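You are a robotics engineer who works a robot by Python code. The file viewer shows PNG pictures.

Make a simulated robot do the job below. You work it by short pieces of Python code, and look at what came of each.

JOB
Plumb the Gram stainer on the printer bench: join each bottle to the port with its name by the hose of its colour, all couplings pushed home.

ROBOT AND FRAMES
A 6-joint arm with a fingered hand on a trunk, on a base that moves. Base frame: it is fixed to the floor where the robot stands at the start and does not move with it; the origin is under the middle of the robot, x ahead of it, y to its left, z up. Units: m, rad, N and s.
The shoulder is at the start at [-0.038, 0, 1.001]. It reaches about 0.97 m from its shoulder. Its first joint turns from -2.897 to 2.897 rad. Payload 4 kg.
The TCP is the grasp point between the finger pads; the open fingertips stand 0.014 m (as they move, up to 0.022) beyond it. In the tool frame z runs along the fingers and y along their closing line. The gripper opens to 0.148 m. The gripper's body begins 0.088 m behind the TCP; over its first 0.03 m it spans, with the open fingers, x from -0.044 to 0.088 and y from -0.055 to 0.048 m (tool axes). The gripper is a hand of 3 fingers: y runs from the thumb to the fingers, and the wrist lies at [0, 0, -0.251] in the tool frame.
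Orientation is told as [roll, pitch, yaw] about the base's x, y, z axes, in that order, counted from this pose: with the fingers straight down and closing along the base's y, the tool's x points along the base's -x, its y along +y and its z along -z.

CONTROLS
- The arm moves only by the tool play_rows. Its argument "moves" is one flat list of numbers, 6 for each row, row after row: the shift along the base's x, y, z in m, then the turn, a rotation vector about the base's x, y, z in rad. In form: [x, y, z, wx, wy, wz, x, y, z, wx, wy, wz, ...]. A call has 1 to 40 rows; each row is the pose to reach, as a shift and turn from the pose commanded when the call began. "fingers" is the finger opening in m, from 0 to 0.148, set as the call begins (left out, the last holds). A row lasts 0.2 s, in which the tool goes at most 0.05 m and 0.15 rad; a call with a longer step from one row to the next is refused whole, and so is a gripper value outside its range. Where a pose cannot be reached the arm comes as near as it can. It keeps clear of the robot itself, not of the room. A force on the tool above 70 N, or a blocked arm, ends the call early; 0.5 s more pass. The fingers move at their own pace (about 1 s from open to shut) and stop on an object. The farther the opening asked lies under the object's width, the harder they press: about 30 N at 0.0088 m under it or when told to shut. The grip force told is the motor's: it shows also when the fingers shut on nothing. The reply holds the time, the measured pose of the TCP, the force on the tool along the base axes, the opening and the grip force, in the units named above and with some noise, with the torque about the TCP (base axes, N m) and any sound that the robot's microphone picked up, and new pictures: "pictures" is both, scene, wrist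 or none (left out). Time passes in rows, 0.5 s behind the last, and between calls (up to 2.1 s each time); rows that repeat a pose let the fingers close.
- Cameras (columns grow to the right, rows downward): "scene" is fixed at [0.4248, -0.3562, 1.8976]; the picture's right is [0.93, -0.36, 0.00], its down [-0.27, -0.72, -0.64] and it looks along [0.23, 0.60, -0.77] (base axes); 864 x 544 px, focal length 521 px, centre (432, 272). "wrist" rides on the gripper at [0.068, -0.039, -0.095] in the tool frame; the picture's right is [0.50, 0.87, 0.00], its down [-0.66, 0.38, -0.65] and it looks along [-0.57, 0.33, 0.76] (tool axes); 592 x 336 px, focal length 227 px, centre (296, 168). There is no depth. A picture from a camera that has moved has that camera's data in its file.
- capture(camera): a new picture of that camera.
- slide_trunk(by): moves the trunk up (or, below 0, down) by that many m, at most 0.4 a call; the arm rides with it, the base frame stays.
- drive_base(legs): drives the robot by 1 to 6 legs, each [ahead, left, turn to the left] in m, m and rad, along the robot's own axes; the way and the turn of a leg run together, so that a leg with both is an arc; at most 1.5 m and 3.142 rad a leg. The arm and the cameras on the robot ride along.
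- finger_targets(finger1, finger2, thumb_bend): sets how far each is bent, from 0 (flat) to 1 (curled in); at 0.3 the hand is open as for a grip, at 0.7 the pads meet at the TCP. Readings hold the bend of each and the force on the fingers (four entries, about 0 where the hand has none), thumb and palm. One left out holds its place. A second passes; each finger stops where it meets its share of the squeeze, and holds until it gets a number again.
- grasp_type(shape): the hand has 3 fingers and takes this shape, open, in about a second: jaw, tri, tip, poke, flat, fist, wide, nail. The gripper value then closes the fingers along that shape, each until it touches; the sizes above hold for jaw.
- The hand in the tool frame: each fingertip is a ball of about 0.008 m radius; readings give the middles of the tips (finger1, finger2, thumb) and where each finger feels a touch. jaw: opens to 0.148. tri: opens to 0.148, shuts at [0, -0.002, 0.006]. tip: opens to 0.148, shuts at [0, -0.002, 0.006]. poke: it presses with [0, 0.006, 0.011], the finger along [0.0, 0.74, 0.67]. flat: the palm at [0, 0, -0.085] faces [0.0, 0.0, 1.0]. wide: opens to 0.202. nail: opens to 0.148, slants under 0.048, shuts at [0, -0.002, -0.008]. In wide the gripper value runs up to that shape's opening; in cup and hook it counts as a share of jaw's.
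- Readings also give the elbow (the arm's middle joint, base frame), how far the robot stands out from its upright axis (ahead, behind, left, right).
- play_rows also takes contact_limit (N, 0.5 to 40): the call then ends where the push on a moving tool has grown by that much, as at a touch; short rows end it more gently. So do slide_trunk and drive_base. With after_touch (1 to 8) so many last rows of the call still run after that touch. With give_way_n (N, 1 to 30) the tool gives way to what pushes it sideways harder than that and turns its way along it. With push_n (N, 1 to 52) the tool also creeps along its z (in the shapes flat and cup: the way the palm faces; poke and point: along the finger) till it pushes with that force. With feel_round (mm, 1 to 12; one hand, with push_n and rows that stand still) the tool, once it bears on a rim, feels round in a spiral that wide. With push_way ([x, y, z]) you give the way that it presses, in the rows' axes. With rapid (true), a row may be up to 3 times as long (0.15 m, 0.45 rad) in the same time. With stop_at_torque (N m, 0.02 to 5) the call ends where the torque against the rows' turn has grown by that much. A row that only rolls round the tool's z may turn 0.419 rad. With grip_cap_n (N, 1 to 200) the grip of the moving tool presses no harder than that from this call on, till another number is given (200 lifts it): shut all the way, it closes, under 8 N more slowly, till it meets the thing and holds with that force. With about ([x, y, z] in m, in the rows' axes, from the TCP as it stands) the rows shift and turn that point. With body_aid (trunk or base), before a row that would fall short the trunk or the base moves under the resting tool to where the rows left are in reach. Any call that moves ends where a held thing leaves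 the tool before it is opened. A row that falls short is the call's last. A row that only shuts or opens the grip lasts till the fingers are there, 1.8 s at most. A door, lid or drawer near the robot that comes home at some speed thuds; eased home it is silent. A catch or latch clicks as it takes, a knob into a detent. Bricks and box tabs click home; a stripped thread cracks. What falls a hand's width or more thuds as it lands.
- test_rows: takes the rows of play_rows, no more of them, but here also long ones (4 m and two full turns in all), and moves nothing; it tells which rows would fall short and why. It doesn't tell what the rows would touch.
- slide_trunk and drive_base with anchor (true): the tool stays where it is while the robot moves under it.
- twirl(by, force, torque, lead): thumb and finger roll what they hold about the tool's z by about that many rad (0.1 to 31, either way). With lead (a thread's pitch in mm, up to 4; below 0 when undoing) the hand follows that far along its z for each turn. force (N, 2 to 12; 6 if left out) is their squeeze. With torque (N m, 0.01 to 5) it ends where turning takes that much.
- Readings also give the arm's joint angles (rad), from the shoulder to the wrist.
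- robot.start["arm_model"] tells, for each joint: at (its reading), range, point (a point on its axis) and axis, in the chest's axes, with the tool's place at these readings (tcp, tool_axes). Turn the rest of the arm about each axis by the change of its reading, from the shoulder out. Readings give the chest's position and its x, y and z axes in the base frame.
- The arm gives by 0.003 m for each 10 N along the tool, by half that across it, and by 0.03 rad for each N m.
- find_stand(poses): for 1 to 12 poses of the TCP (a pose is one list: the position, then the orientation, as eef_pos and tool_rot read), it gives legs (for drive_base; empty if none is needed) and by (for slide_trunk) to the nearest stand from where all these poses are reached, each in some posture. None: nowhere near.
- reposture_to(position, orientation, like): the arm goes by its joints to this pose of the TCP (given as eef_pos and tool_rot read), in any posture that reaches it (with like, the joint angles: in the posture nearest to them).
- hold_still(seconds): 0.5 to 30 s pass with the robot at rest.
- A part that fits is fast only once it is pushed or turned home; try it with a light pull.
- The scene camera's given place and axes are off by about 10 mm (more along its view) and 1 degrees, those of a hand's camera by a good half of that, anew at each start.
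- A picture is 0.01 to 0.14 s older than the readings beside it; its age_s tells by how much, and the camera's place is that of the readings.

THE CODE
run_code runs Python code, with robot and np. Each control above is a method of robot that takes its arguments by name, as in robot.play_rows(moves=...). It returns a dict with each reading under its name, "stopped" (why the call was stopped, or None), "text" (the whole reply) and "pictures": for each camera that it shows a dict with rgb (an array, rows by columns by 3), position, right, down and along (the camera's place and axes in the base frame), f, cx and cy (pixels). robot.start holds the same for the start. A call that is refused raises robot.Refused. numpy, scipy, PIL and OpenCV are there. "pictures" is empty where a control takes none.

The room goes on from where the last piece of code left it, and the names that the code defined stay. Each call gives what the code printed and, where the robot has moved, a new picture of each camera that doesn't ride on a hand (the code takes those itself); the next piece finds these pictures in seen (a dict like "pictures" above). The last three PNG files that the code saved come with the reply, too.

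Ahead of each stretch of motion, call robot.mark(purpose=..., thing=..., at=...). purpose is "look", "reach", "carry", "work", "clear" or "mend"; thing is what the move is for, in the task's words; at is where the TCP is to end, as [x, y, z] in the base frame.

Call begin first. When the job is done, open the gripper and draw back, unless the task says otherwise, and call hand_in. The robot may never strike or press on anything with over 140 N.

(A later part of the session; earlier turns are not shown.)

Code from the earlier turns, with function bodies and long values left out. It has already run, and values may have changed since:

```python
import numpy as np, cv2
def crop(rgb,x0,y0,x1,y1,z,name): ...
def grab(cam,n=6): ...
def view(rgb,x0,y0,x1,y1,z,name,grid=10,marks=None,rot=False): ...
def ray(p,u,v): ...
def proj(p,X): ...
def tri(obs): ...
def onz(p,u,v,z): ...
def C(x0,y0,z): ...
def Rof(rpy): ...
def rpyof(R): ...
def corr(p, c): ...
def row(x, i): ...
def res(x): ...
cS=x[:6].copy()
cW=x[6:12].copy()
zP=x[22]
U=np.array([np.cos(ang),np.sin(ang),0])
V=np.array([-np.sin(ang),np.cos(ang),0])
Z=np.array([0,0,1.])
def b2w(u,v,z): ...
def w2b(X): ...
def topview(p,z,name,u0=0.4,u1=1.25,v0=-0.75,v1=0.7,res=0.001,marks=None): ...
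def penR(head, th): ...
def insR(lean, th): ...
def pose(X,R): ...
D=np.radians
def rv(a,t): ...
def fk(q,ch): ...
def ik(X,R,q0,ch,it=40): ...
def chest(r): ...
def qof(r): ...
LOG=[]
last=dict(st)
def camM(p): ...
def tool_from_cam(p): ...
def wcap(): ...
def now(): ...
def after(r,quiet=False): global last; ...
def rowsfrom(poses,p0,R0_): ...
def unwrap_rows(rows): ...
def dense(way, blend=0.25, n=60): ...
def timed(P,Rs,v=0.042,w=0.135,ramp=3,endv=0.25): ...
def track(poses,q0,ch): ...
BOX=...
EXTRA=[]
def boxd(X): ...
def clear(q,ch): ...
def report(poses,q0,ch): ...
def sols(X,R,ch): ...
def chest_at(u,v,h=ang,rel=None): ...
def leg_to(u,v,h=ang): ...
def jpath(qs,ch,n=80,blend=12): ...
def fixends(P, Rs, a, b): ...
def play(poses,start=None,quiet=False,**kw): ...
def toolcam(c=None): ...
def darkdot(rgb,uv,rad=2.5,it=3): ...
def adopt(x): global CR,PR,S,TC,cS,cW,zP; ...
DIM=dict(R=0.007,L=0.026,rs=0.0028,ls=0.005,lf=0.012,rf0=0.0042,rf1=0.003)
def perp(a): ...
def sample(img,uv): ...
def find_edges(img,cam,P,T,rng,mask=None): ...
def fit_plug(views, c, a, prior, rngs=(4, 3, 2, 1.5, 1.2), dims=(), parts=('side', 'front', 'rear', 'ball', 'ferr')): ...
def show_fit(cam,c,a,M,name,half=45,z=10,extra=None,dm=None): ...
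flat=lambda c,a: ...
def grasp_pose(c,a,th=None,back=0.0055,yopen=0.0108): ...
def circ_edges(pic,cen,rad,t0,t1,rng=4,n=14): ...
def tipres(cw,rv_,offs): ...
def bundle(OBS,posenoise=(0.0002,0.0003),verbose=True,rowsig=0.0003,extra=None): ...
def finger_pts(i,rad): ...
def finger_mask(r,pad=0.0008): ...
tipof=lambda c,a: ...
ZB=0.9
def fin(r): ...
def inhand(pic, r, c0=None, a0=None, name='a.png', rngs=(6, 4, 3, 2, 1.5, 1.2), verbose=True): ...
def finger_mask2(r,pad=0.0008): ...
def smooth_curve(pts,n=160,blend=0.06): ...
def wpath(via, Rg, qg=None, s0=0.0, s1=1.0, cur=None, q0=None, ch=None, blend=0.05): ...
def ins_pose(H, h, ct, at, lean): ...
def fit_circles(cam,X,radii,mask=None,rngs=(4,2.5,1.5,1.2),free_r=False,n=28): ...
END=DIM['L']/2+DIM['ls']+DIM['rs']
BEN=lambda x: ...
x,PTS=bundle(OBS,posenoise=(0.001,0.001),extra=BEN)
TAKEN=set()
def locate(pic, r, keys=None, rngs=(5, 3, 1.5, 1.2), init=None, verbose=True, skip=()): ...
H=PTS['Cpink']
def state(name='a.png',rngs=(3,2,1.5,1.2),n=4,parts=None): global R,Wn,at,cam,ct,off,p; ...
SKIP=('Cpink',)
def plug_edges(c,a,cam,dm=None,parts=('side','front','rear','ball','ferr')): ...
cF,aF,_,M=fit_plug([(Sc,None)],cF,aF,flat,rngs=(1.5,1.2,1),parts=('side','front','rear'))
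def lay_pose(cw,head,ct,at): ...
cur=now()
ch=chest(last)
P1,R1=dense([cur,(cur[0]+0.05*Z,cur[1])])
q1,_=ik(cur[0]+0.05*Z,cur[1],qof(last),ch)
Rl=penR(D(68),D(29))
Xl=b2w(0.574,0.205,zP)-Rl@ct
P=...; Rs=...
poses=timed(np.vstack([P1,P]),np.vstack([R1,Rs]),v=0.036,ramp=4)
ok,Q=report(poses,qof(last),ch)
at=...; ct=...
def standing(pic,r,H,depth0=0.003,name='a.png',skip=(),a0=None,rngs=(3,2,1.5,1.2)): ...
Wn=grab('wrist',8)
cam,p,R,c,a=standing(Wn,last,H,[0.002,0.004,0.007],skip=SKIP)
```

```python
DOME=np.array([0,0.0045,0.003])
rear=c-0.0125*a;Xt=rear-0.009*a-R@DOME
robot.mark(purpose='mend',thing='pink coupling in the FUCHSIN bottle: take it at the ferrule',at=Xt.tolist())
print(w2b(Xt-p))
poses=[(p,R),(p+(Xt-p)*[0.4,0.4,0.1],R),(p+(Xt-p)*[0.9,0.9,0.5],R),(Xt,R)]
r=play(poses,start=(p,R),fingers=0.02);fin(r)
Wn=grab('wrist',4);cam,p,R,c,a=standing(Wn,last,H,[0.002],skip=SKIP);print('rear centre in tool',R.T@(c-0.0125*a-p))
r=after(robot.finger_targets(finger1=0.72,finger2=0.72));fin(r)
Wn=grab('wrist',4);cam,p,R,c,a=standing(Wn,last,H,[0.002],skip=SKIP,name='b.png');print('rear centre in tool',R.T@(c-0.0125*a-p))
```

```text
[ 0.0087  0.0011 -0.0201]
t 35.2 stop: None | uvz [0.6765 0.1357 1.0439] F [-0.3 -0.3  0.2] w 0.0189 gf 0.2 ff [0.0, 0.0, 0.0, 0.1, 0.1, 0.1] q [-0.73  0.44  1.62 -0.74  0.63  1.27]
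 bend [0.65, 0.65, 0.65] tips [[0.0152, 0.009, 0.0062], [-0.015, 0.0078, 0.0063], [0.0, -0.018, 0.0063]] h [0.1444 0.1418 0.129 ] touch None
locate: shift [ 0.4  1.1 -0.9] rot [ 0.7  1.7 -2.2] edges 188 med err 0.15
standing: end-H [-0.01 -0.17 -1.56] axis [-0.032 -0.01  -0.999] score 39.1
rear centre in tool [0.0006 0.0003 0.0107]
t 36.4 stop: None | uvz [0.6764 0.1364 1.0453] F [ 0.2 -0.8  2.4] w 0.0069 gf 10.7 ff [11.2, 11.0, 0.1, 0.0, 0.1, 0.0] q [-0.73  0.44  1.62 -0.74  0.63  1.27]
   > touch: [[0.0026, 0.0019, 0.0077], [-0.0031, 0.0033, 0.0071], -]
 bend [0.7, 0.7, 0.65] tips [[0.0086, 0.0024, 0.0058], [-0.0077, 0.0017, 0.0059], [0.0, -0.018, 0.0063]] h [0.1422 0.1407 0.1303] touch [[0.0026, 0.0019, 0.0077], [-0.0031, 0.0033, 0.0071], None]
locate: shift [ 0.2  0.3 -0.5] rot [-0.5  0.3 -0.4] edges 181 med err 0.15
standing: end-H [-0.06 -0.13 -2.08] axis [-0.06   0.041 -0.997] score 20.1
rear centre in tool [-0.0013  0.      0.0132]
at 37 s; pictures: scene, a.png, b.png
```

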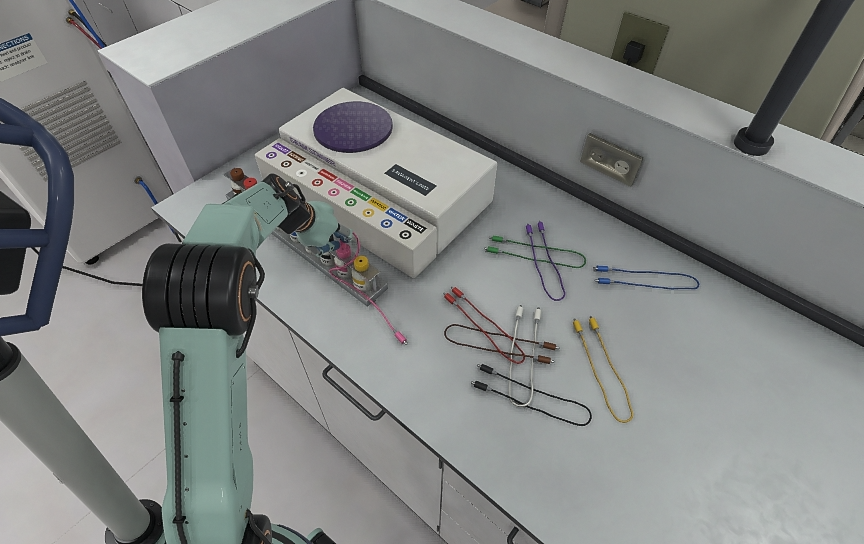

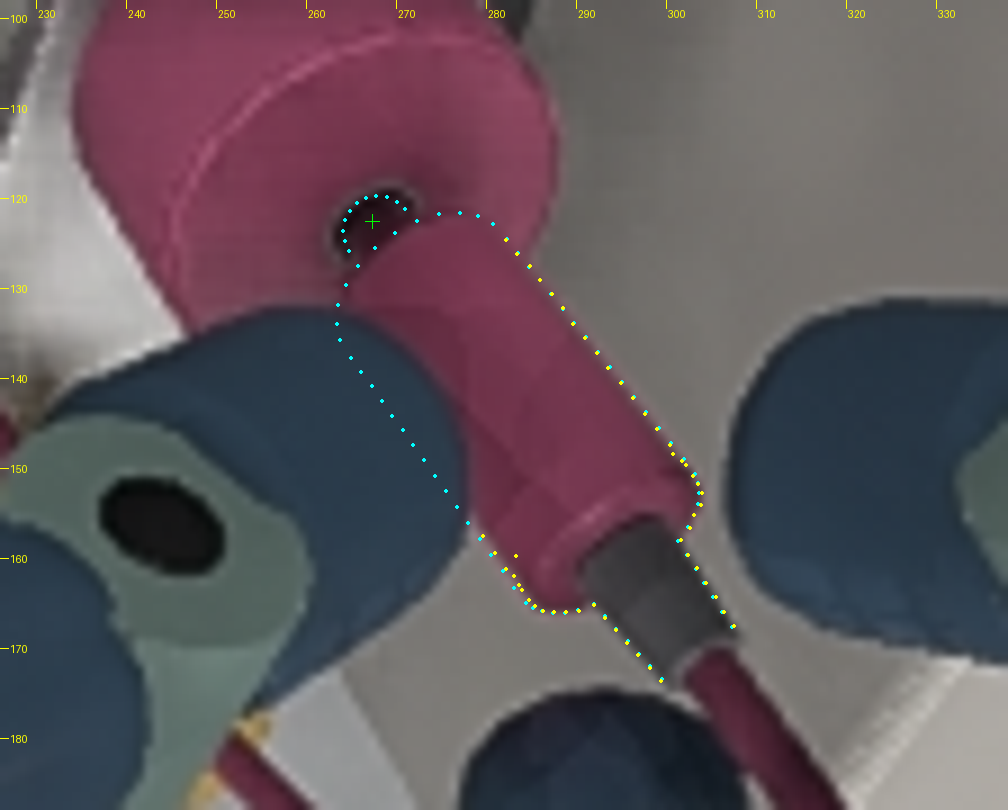

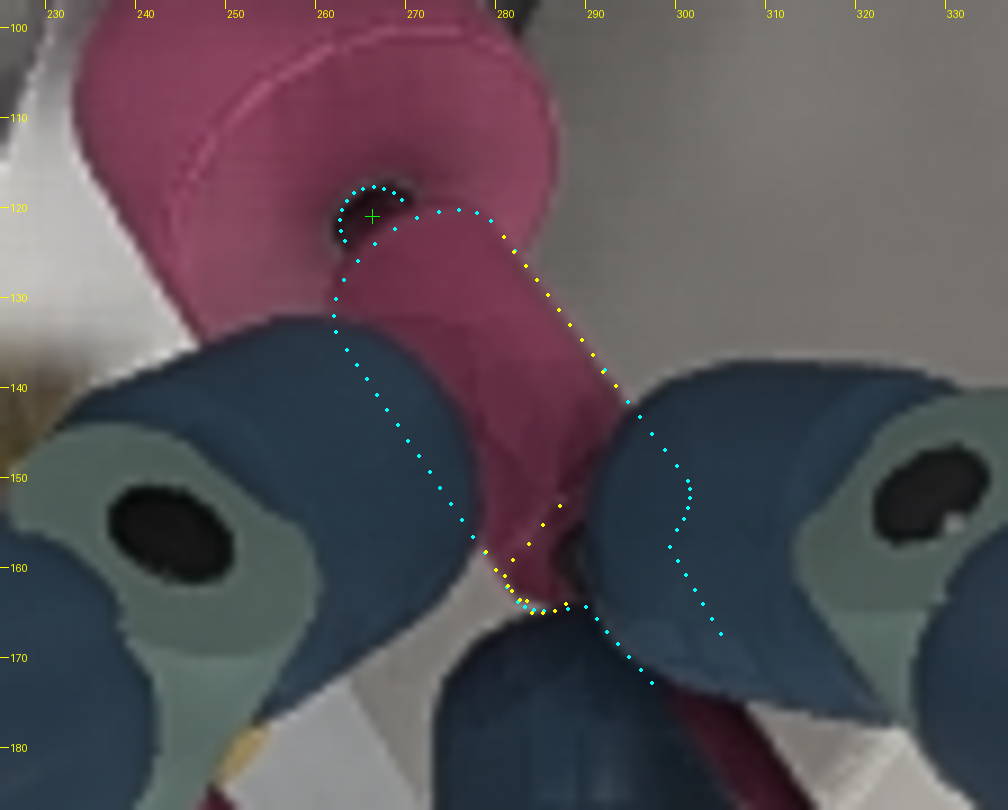

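```python
robot.mark(purpose='work',thing='push the pink coupling home in the FUCHSIN bottle',at=(p-0.009*Z).tolist())
rows=[np.r_[-h*Z,0,0,0] for h in np.arange(1,7)*0.002]
r=after(robot.play_rows(moves=np.ravel(rows).tolist(),contact_limit=22));fin(r);print(r['torque'])
Wn=grab('wrist',4);cam,p,R,c,a=standing(Wn,last,H,[0.003,0.005,0.007,0.009],skip=SKIP);print('rear centre in tool',R.T@(c-0.0125*a-p),'tool-H',w2b(p-H))
```

```text
t 38.4 stop: None | uvz [0.6775 0.1353 1.0419] F [ 1.9 -1.6 15.6] w 0.0087 gf 13.8 ff [13.7, 13.9, 0.0, 0.0, 0.1, 0.1] q [-0.72  0.44  1.63 -0.77  0.61  1.3 ]
   > touch: [[0.004, 0.0046, 0.007], [-0.0044, 0.0032, 0.0079], -]
 bend [0.7, 0.7, 0.65] tips [[0.0077, 0.0041, 0.0042], [-0.0083, 0.0043, 0.0039], [0.0, -0.018, 0.0063]] h [0.1411 0.1404 0.1269] touch [[0.004, 0.0046, 0.007], [-0.0044, 0.0032, 0.0079], None]
[0.05, -0.14, 0.02]
locate: shift [-0.1  0.6 -1.9] rot [-0.  -0.4 -2.4] edges 191 med err 0.16
standing: end-H [-0.24 -0.18 -4.28] axis [-0.067  0.035 -0.997] score 19.0
rear centre in tool [-0.0002  0.0007  0.0107] tool-H [-0.0043 -0.0017  0.0388]
at 40 s; pictures: scene, a.png
```

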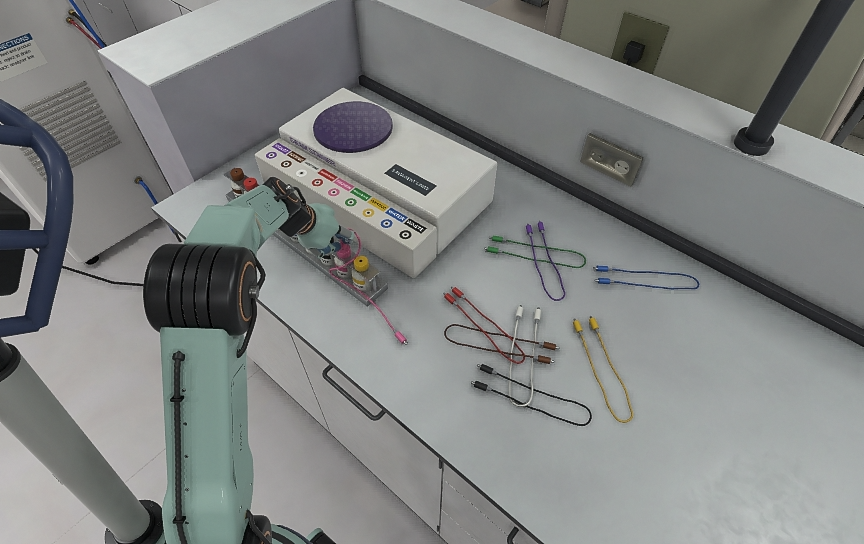

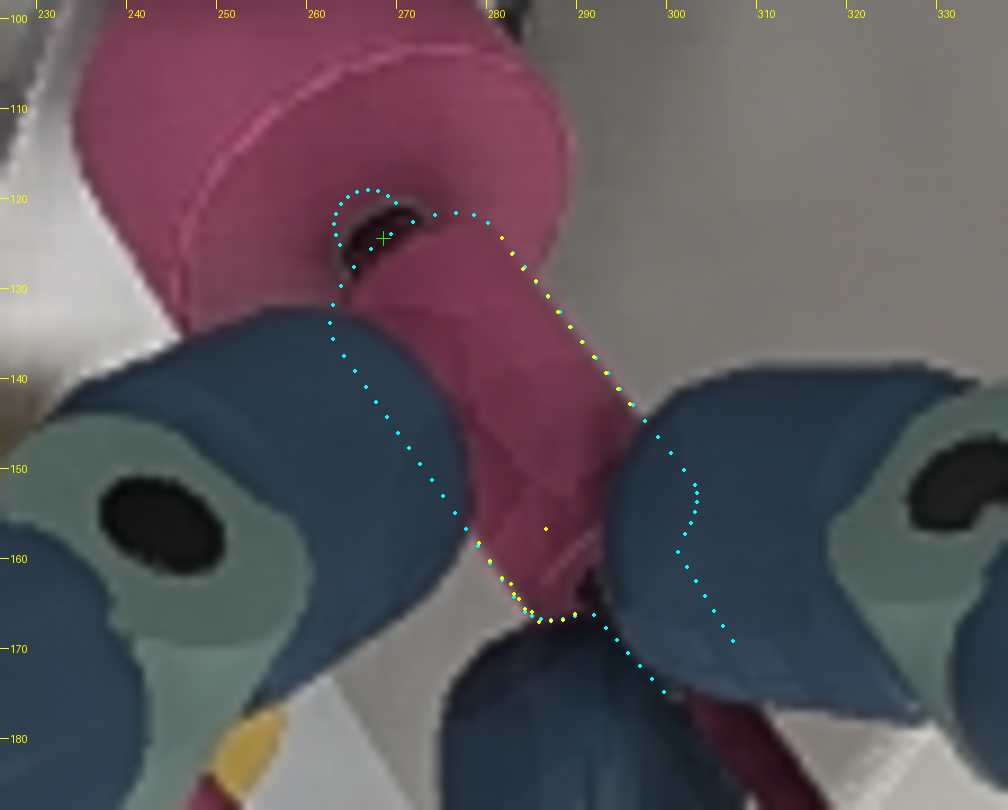

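```python
rows=[np.r_[-h*Z-0.0005*U,0,0,0] for h in np.arange(1,6)*0.002]
r=after(robot.play_rows(moves=np.ravel(rows).tolist(),contact_limit=15));fin(r);print(r['text'])
Wn=grab('wrist',4);cam,p,R,c,a=standing(Wn,last,H,[0.003,0.005,0.007,0.009],skip=SKIP);print('rear centre in tool',R.T@(c-0.0125*a-p),'tool-H',w2b(p-H))
```

```text
t 41.0 stop: None | uvz [0.6765 0.1369 1.037 ] F [ 0.6 -1.7 31.3] w 0.0117 gf 16.7 ff [17.8, 15.8, 0.0, 0.0, 0.1, 0.0] q [-0.73  0.45  1.64 -0.8   0.6   1.33]
   > touch: [[0.0057, 0.0059, 0.0092], [-0.005, 0.0063, 0.0093], -]
 bend [0.68, 0.69, 0.65] tips [[0.0097, 0.0076, 0.007], [-0.0087, 0.0065, 0.0051], [0.0, -0.018, 0.0063]] h [0.136  0.1357 0.1218] touch [[0.0057, 0.0059, 0.0092], [-0.005, 0.0063, 0.0093], None]
clock: 41.0
eef_pos: [0.5351, 0.4355, 1.0383]
tool_rot: [0.583, 0.07, -1.093]
force: [1.3, -1.2, 31.3]
torque: [0.15, -0.21, -0.04]
width: 0.0117
gripper_force: 16.7
shape: fingers
bend: [0.68, 0.69, 0.65]
finger forces: [17.8, 15.8, 0.0, 0.0, 0.1, 0.0]
fingertips: [[0.0097, 0.0076, 0.007], [-0.0087, 0.0065, 0.0051], [0.0, -0.018, 0.0063]]
touch: [[0.0057, 0.0059, 0.0092], [-0.005, 0.0063, 0.0093], -]
joint angles: [-0.726, 0.449, 0.0, 1.637, -0.799, 0.595, 1.328]
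elbow: [0.328, 0.0719, 1.417]
joints allow a turn about the tool's z of: [1.571, -4.363]
trunk travel left (down, up): [-0.268, 0.049]
robot x, y, heading: [0.245, -0.1237, 0.486]
stands out: [0.54, 0.284, 0.444, 0.26]
chest position: [0.1957, -0.1491, 1.1222]
chest axes: [[0.8738, 0.4663, -0.1379], [-0.4707, 0.8823, 0.0013], [0.1223, 0.0638, 0.9904]]
locate: shift [ 0.1 -0.1 -0.5] rot [-1.1 -0.3 -1. ] edges 208 med err 0.16
standing: end-H [-0.36 -0.42 -5.57] axis [-0.088 -0.041 -0.995] score 22.5
rear centre in tool [0.0014 0.0029 0.0097] tool-H [-0.0051 -0.0009  0.0352]
at 41 s; pictures: scene, a.png
```

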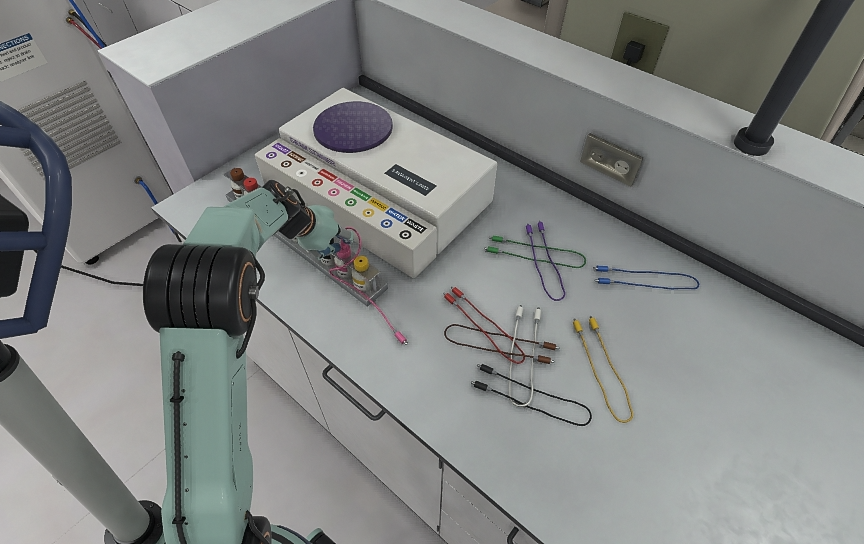

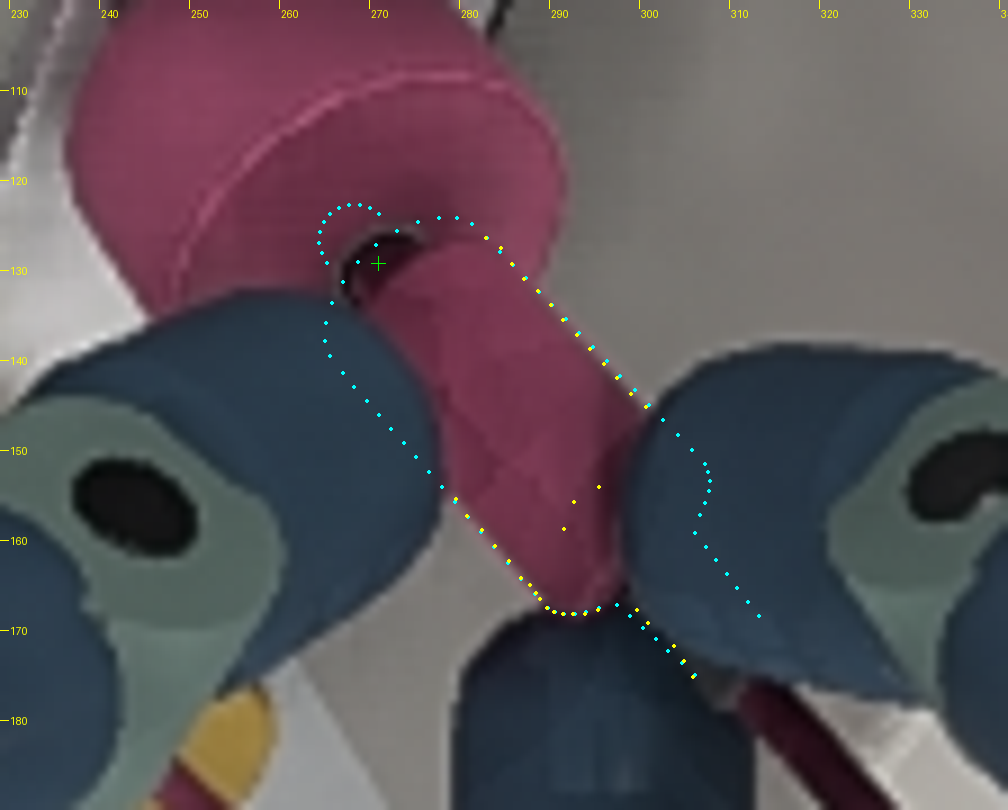

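```python
Wn=grab('wrist',16);cam,p,R=locate(Wn,last,skip=SKIP)
T=np.array(last['fingertips']);tc_=np.mean([t for t in last['touch'][:2]],0);pin=p+R@tc_;d=H-0.002*Z-pin;print('axis by touch points',w2b(d/np.linalg.norm(d)),np.linalg.norm(d))
a=d/np.linalg.norm(d);c=H+(0.0025-END)*a
g=dict(cam);g['rgb']=(255*(Wn['rgb']/255.)**0.6).astype(np.uint8)
show_fit(g,c,a,None,'a.png',half=32,z=14,extra=[H])
Sn=grab('scene',12);view(Sn['rgb'],315,215,385,280,16,'b.png',marks=proj(corr(Sn,cS),np.array([H,c-0.0125*a,c+0.0125*a])))
for rr,w in LOG[-9:]: print(rr['clock'],[k for k in rr if k not in LOG[3][0]],rr['text'].split('\n')[-1][:100])
```

```text
locate: shift [ 0.  -0.1 -0.5] rot [-1.1 -0.3 -1.1] edges 207 med err 0.16
axis by touch points [-0.1526  0.0085 -0.9883] 0.03322738099642143
29.1 ['touch', 'stopped in row 4'] stopped in row 4: the force on the tool changed by as much as was asked; the commanded pose now lies
30.2 ['touch'] chest axes: [[0.8737, 0.4661, -0.1394], [-0.4706, 0.8823, 0.0002], [0.1231, 0.0654, 0.9902]]
31.1 ['mean force', 'touch'] chest axes: [[0.8737, 0.4661, -0.1397], [-0.4707, 0.8823, -0.0001], [0.1232, 0.0658, 0.9902]]
32.3 ['touch'] chest axes: [[0.8737, 0.4661, -0.1395], [-0.4706, 0.8823, 0.0001], [0.1231, 0.0656, 0.9902]]
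33.8 ['stopped in row 5'] stopped in row 5: the held thing left the tool; the commanded pose is now the measured one
35.2 [] chest axes: [[0.8737, 0.466, -0.1399], [-0.4706, 0.8823, -0.0001], [0.1234, 0.0659, 0.9902]]
36.4 ['mean force', 'touch'] chest axes: [[0.8737, 0.4661, -0.1396], [-0.4707, 0.8823, 0.0001], [0.1233, 0.0656, 0.9902]]
38.4 ['touch'] chest axes: [[0.8737, 0.4661, -0.1389], [-0.4706, 0.8823, 0.0007], [0.1229, 0.0648, 0.9903]]
41.0 ['touch'] chest axes: [[0.8738, 0.4663, -0.1379], [-0.4707, 0.8823, 0.0013], [0.1223, 0.0638, 0.9904]]
at 41 s; pictures: a.png, b.png
```

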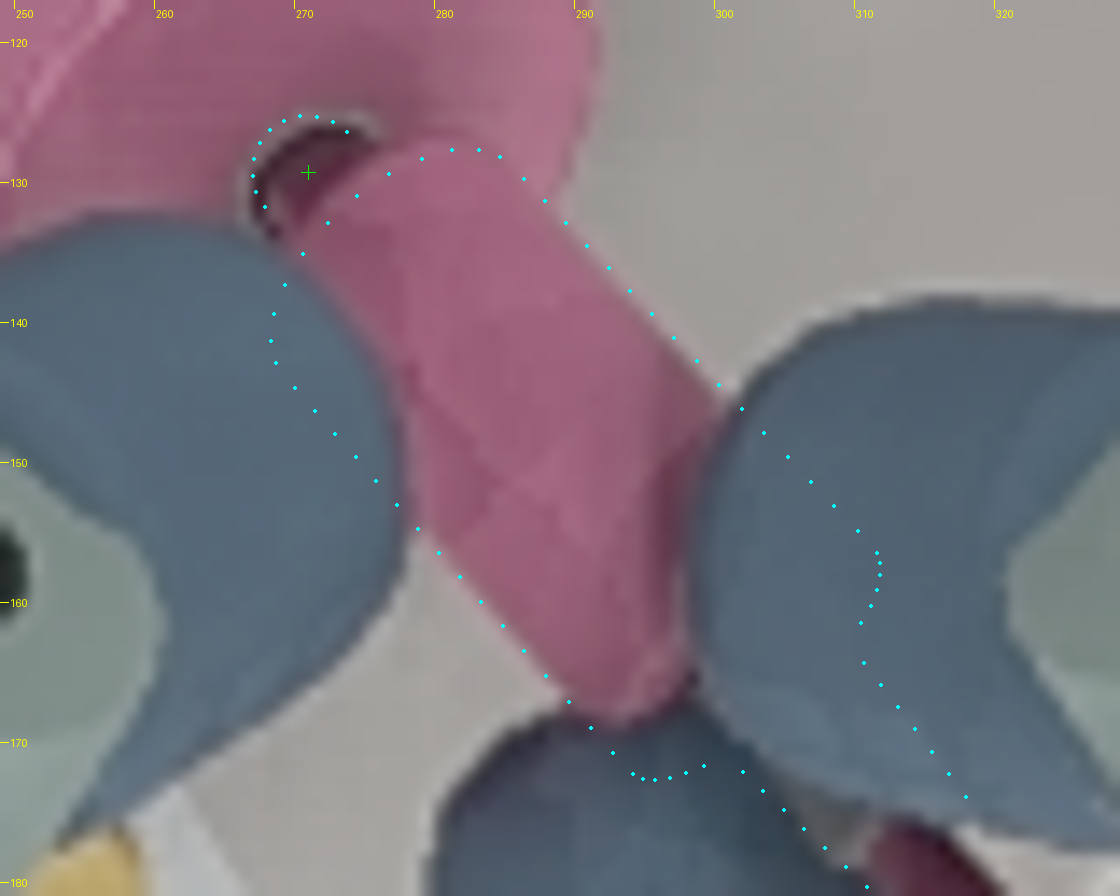

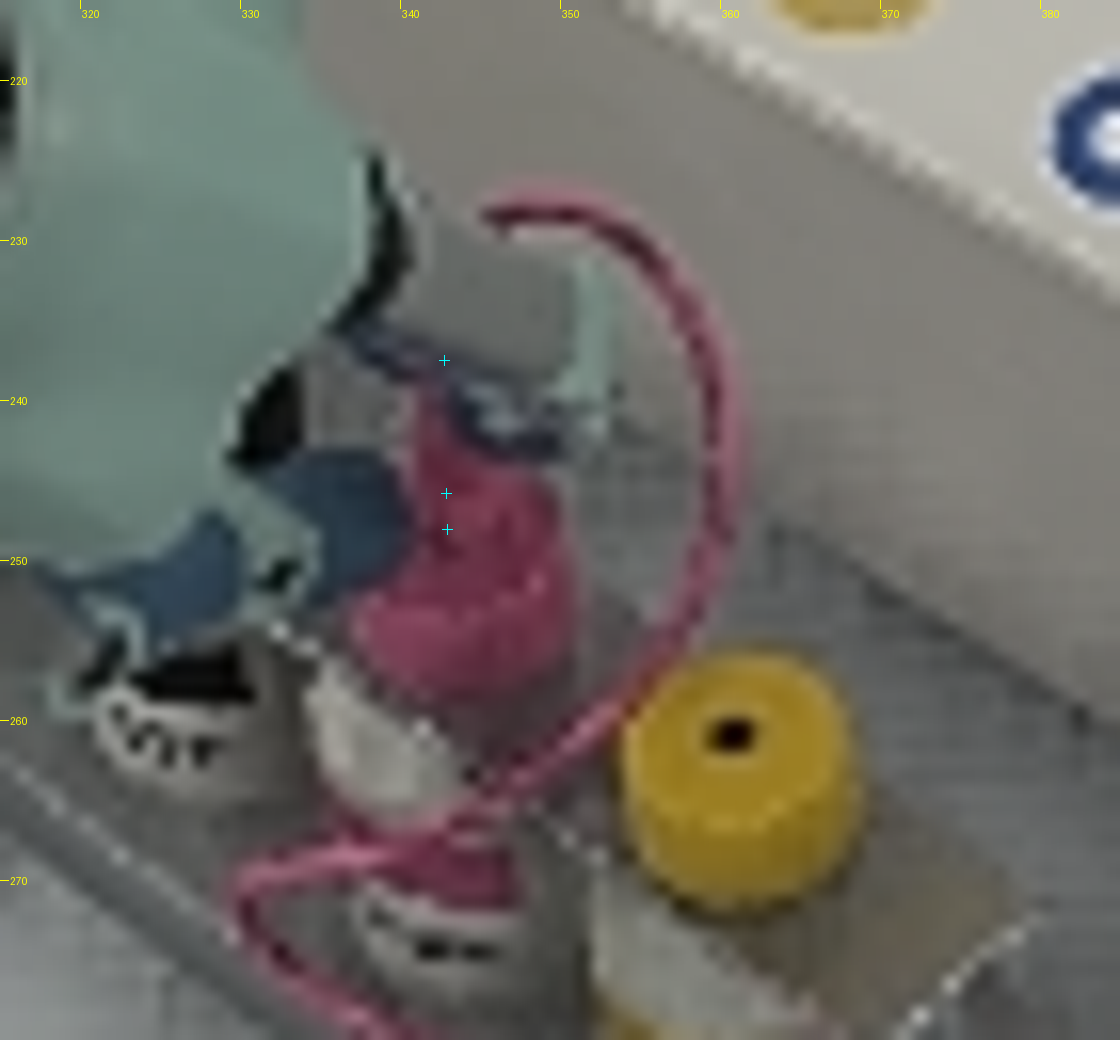

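```python
def bytouch(name='a.png',dep=0.0025):
    global Wn,cam,p,R
    Wn=grab('wrist',6);cam,p,R=locate(Wn,last,skip=SKIP)
    tc_=np.mean([t for t in last['touch'][:2]],0);pin=p+R@tc_;d=H-0.002*Z-pin;a=d/np.linalg.norm(d);print('axis by touch',w2b(a).round(3),'pinch height %.4f'%(pin-H)[2],'tool-H',w2b(p-H))
    g=dict(cam);g['rgb']=(255*(Wn['rgb']/255.)**0.6).astype(np.uint8)
    if name: show_fit(g,H+(dep-END)*a,a,None,name,half=32,z=12,extra=[H])
    return a
rows=[np.r_[-k*0.0013*U,0,0,0] for k in (1,2,3,4,4,4)]
r=after(robot.play_rows(moves=np.ravel(rows).tolist()));fin(r);print(r['torque'],r.get('mean force'));a=bytouch()
```

```text
t 42.4 stop: None | uvz [0.6735 0.1373 1.0353] F [ 6.7 -0.6 27.8] w 0.0063 gf 18.1 ff [18.0, 19.2, 0.0, 0.1, 0.1, 0.1] q [-0.73  0.44  1.65 -0.81  0.59  1.34]
   > touch: [[0.0059, 0.0003, 0.0088], [-0.0054, 0.0007, 0.011], -]
   > heard: snap
 bend [0.7, 0.7, 0.65] tips [[0.0105, 0.0008, 0.0062], [-0.0069, 0.0014, 0.0047], [0.0, -0.018, 0.0063]] h [0.1313 0.1316 0.1201] touch [[0.0059, 0.0003, 0.0088], [-0.0054, 0.0007, 0.011], None]
[0.12, -0.16, 0.0] [5.24, 3.19, 28.34]
locate: shift [ 0.1  0.1 -0.4] rot [-0.7 -0.2 -2.2] edges 211 med err 0.17
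axis by touch [ 0.08  -0.018 -0.997] pinch height 0.0256 tool-H [-0.0081 -0.0003  0.0336]
at 42 s; pictures: scene, a.png
```

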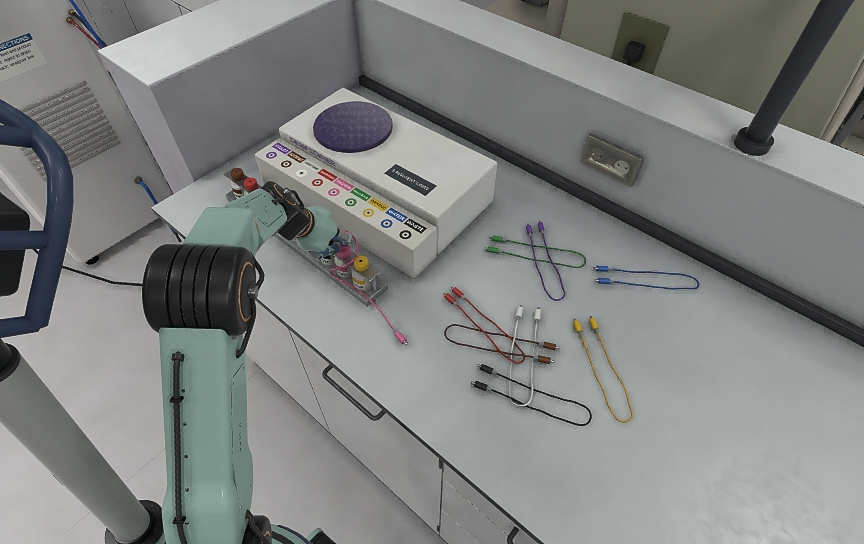

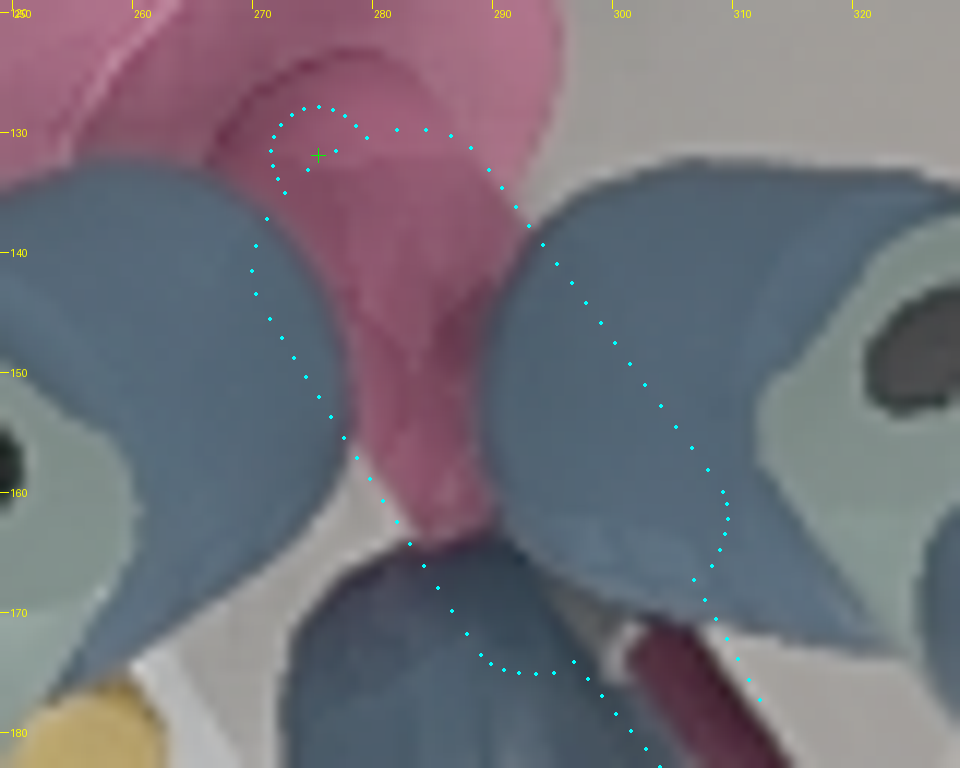

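```python
robot.mark(purpose='work',thing='light pull on the pink coupling in the FUCHSIN bottle',at=(p+0.007*Z).tolist())
rows=[np.r_[0.003*U*min(1,k/2)+h*Z,0,0,0] for k,h in enumerate((0.006,0.012,0.016,0.019,0.020,0.020),1)]
r=after(robot.play_rows(moves=np.ravel(rows).tolist()));fin(r);print(r.get('mean force'));a=bytouch(dep=0.0095)
```

```text
t 44.1 stop: stopped in row 6: the held thing left the tool; the commanded pose is now the measured one | uvz [0.675  0.1356 1.0402] F [ 0.8 -1.1  1.3] w 0.0 gf 0.4 ff [0.0, 1.0, 0.1, 0.0, 0.1, 0.0] q [-0.73  0.44  1.63 -0.75  0.62  1.28]
   > touch: [-, [0.0013, 0.0001, 0.005], -]
   > stopped in row 6: the held thing left the tool; the commanded pose is now the measured one
 bend [0.74, 0.71, 0.64] tips [[0.0076, -0.014, 0.0003], [-0.0035, 0.0035, 0.0038], [-0.0003, -0.0214, 0.0068]] h [0.1329 0.1386 0.123 ] touch [None, [0.0013, 0.0001, 0.005], None]
None
locate: shift [0.5 0.6 0.5] rot [-0.2 -0.6 -0.6] edges 197 med err 0.15
Traceback (most recent call last):
  File "code42", line 4, in <module>
    r=after(robot.play_rows(moves=np.ravel(rows).tolist()));fin(r);print(r.get('mean force'));a=bytouch(dep=0.0095)
                                                                                                ~~~~~~~^^^^^^^^^^^^
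  File "code41", line 5, in bytouch
    tc_=np.mean([t for t in last['touch'][:2]],0);pin=p+R@tc_;d=H-0.002*Z-pin;a=d/np.linalg.norm(d);print('axis by touch',w2b(a).round(3),'pinch height %.4f'%(pin-H)[2],'tool-H',w2b(p-H))
ValueError: setting an array element with a sequence. The requested array has an inhomogeneous shape after 1 dimensions. The detected shape was (2,) + inhomogeneous part.
at 44 s; pictures: scene
```

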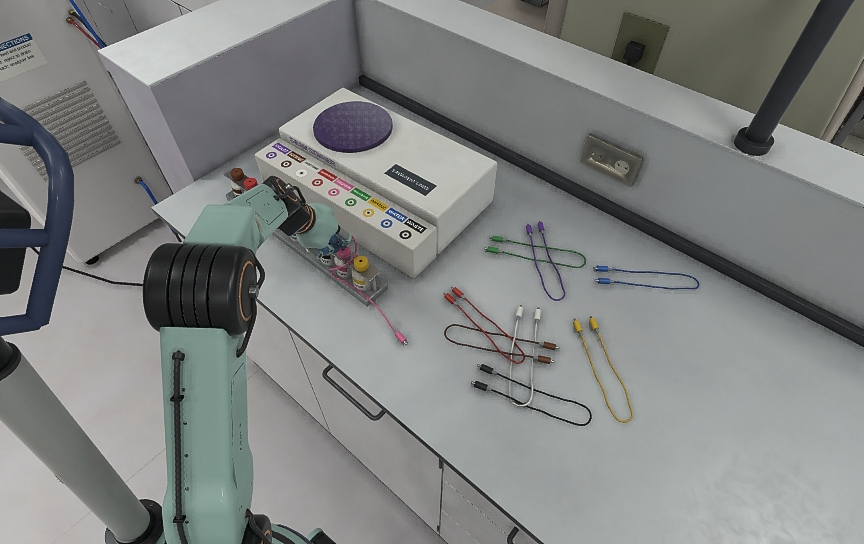

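```python
g=dict(cam);g['rgb']=(255*(Wn['rgb']/255.)**0.6).astype(np.uint8)
show_fit(g,H+(0.0095-END)*-Z,-Z,None,'a.png',half=45,z=9,extra=[H]);print(w2b(p-H))
Sn=grab('scene',8);view(Sn['rgb'],290,200,430,360,6,'b.png')
```

```text
[-0.0062 -0.0015  0.0393]
at 44 s; pictures: a.png, b.png
```

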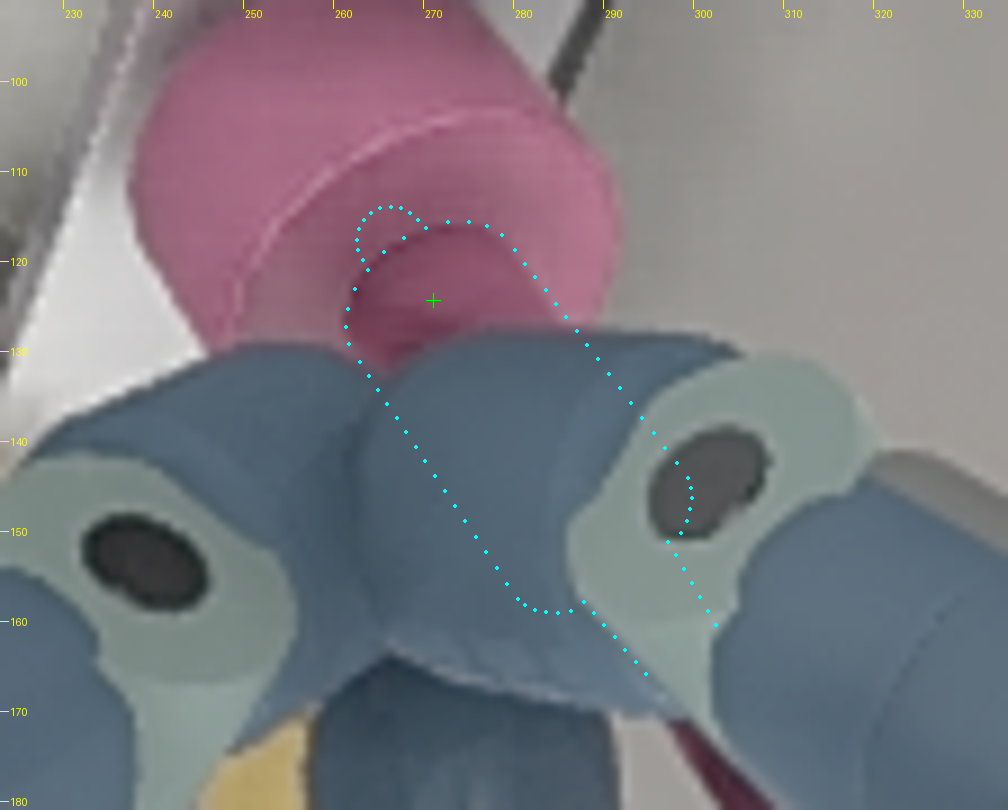

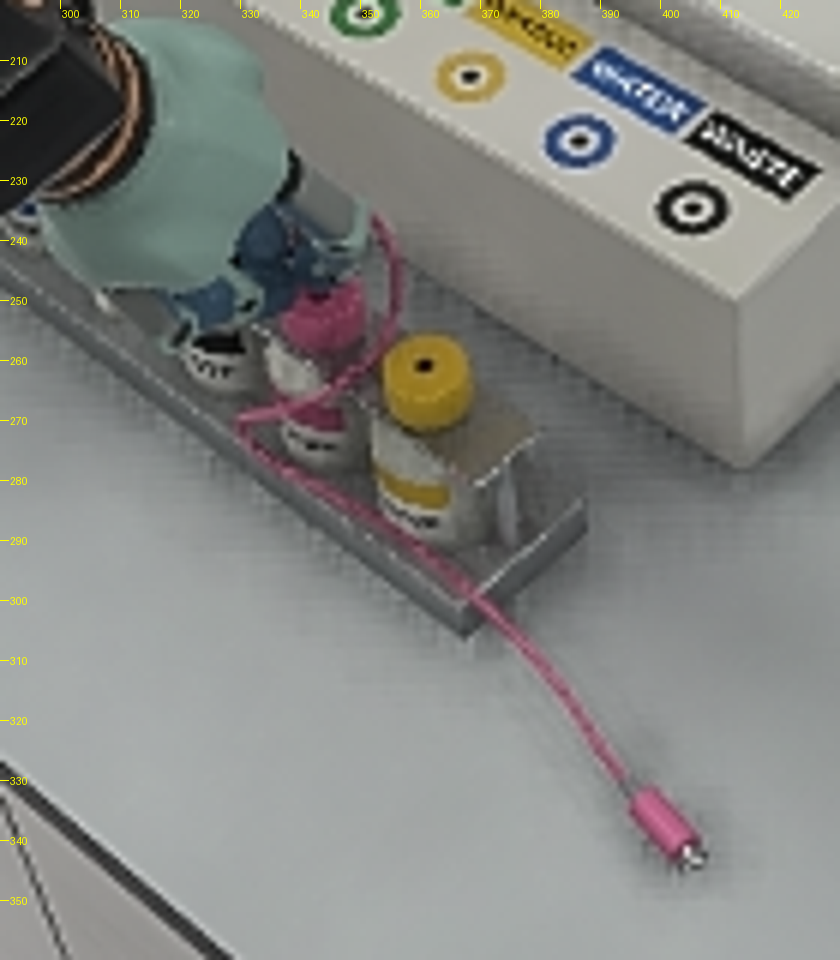

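```python
TAKEN.add('Cpink')
BOX[1]=(0.661,0.705,0.052,0.575,0.9,1.001);BOX.append((0.65,0.72,0.045,0.585,0.9,0.913))
def add_plug_box(k):
    X=w2b(PTS[k]);EXTRA.append((X[0]-0.007,X[0]+0.007,X[1]-0.007,X[1]+0.007,X[2],X[2]+0.038))
add_plug_box('Cpink')
Sc=corr(Sn,cS);cF,aF,_,M=fit_plug([(Sc,None)],cF,aF,flat,rngs=(1.5,1.2,1),parts=('side','front','rear'));hF=np.arctan2(w2b(aF)[1],w2b(aF)[0]);print(w2b(cF),np.degrees(hF))
x_,y_,t_=last['robot x, y, heading'];c_=chest(last);REL=(rv(Z,-t_)@(c_[0]-[x_,y_,0]),rv(Z,-t_)@c_[1]);print(REL)
ch=chest_at(0.16,0.0)
for th in (35,45,55,65):
    for dy in (0,10,20,30):
        Rg=penR(hF+D(dy),D(th));X=cF-0.02*aF-Rg@DOME+0.002*Z
        for q in sols(X,Rg,ch):
            if q[4]>0: print(th,dy,q.round(2),np.round(clear(q,ch),3))
print(sols(PTS['Ppink']+0.04*Z,insR(D(180),D(35)),ch))
```

```text
[ 0.6322 -0.0775  0.9068] -101.22589405503574
(array([-0.0544,  0.0023,  1.1205]), array([[ 0.9902, -0.004 ,  0.1398],
       [ 0.0039,  1.    ,  0.0005],
       [-0.1398,  0.0001,  0.9902]]))
35 0 [-0.25  0.79  1.58 -0.89  1.34 -0.57] [-0.046  7.   ]
35 10 [-0.27  0.73  1.72 -1.02  1.23 -0.56] [-0.026  7.   ]
35 20 [-0.29  0.68  1.85 -1.17  1.13 -0.52] [-0.002  3.   ]
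35 30 [-0.29  0.63  1.98 -1.35  1.04 -0.47] [0.012 2.   ]
45 0 [-0.2   0.7   1.64 -0.81  1.19 -0.65] [-0.012  3.   ]
45 10 [-0.22  0.65  1.76 -0.93  1.08 -0.66] [-0.007  3.   ]
45 20 [-0.23  0.6   1.87 -1.07  0.98 -0.66] [0.003 3.   ]
45 30 [-0.23  0.55  1.99 -1.24  0.88 -0.63] [0.015 2.   ]
55 0 [-0.15  0.62  1.69 -0.7   1.05 -0.75] [0.004 3.   ]
55 10 [-0.16  0.58  1.79 -0.8   0.94 -0.8 ] [0.007 3.   ]
55 20 [-0.16  0.53  1.88 -0.92  0.84 -0.84] [0.014 3.   ]
55 30 [-0.16  0.49  1.97 -1.05  0.74 -0.86] [0.022 2.   ]
65 0 [-0.08  0.56  1.74 -0.55  0.91 -0.91] [0.024 3.   ]
65 10 [-0.08  0.52  1.81 -0.63  0.82 -1.  ] [0.025 3.   ]
65 20 [-0.08  0.49  1.88 -0.7   0.73 -1.08] [0.029 3.   ]
65 30 [-0.08  0.46  1.94 -0.78  0.64 -1.17] [0.032 2.   ]
[array([-0.5123,  0.5222,  1.429 ,  2.508 , -0.6047, -2.2045]), array([-0.5124,  0.522 ,  1.4296, -0.6339,  0.6045,  0.9376])]
at 44 s; pictures: none, as the robot has not moved
```

```python
DOME=np.array([0,0.0037,0.003])
def ferrule_pose(c,a,th,dy=0,back=0.007,press=0.001):
    d=w2b(a);h=np.arctan2(d[1],d[0]);R=penR(h+dy,th);ah=a*[1,1,0];ah/=np.linalg.norm(ah)
    X=c-(DIM['L']/2+back)*ah-R@DOME;X[2]=ZB+0.0087-press-(R@DOME)[2]
    return X,R
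Xg,Rg=ferrule_pose(cF,aF,D(55),D(6));Xh=Xg-0.04*Rg[:,2]
robot.mark(purpose='clear',thing='pink coupling in the FUCHSIN bottle',at=(p-0.06*R[:,2]).tolist())
cur=(p,R);X1=p-0.012*U+0.004*Z;X2=p-0.05*U+0.04*Z
P1,R1=dense([cur,(X1,R),(X2,R)],blend=0.1)
q1,_=ik(X2,R,qof(last),chest(last))
P,Rs=wpath([b2w(0.585,0.06,1.10),b2w(0.60,-0.03,1.04),Xh+0.03*Z,Xh],Rg,s0=0.0,s1=0.8,cur=(X2,R),q0=q1,blend=0.03)
poses=timed(np.vstack([P1,P]),np.vstack([R1,Rs]),v=0.036,ramp=5);ok,Q=report(poses[2:],qof(last),chest(last))
if ok:
    r=play(poses,start=cur,fingers=0.026);fin(r)
    robot.mark(purpose='reach',thing='pink hose, second coupling',at=Xg.tolist())
    Wn=grab('wrist',4);cam=corr(Wn,cW);view(Wn['rgb'],0,0,592,336,2,'b.png',grid=20);show_fit(cam,cF,aF,None,'a.png',half=45,z=9)
```

```text
rows 20 err 0.0000 margin [2.06 1.3  0.77 2.11 0.62 1.69] min|j6| 0.66 maxstep 0.14 clear 0.003 (part 3,row 19) qend [-0.57  0.76  1.34 -0.55  1.38 -0.66]
t 49.3 stop: None | uvz [ 0.639  -0.0359  0.9445] F [0.4 0.  0.4] w 0.0256 gf 0.1 ff [0.0, 0.1, 0.1, 0.0, 0.1, 0.1] q [-0.57  0.76  1.34 -0.55  1.38 -0.66]
 bend [0.63, 0.63, 0.63] tips [[0.0189, 0.0112, 0.0059], [-0.0174, 0.0099, 0.0064], [0.0, -0.0212, 0.0056]] h [0.0333 0.0335 0.052 ] touch None
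at 49 s; pictures: scene, b.png, a.png
```

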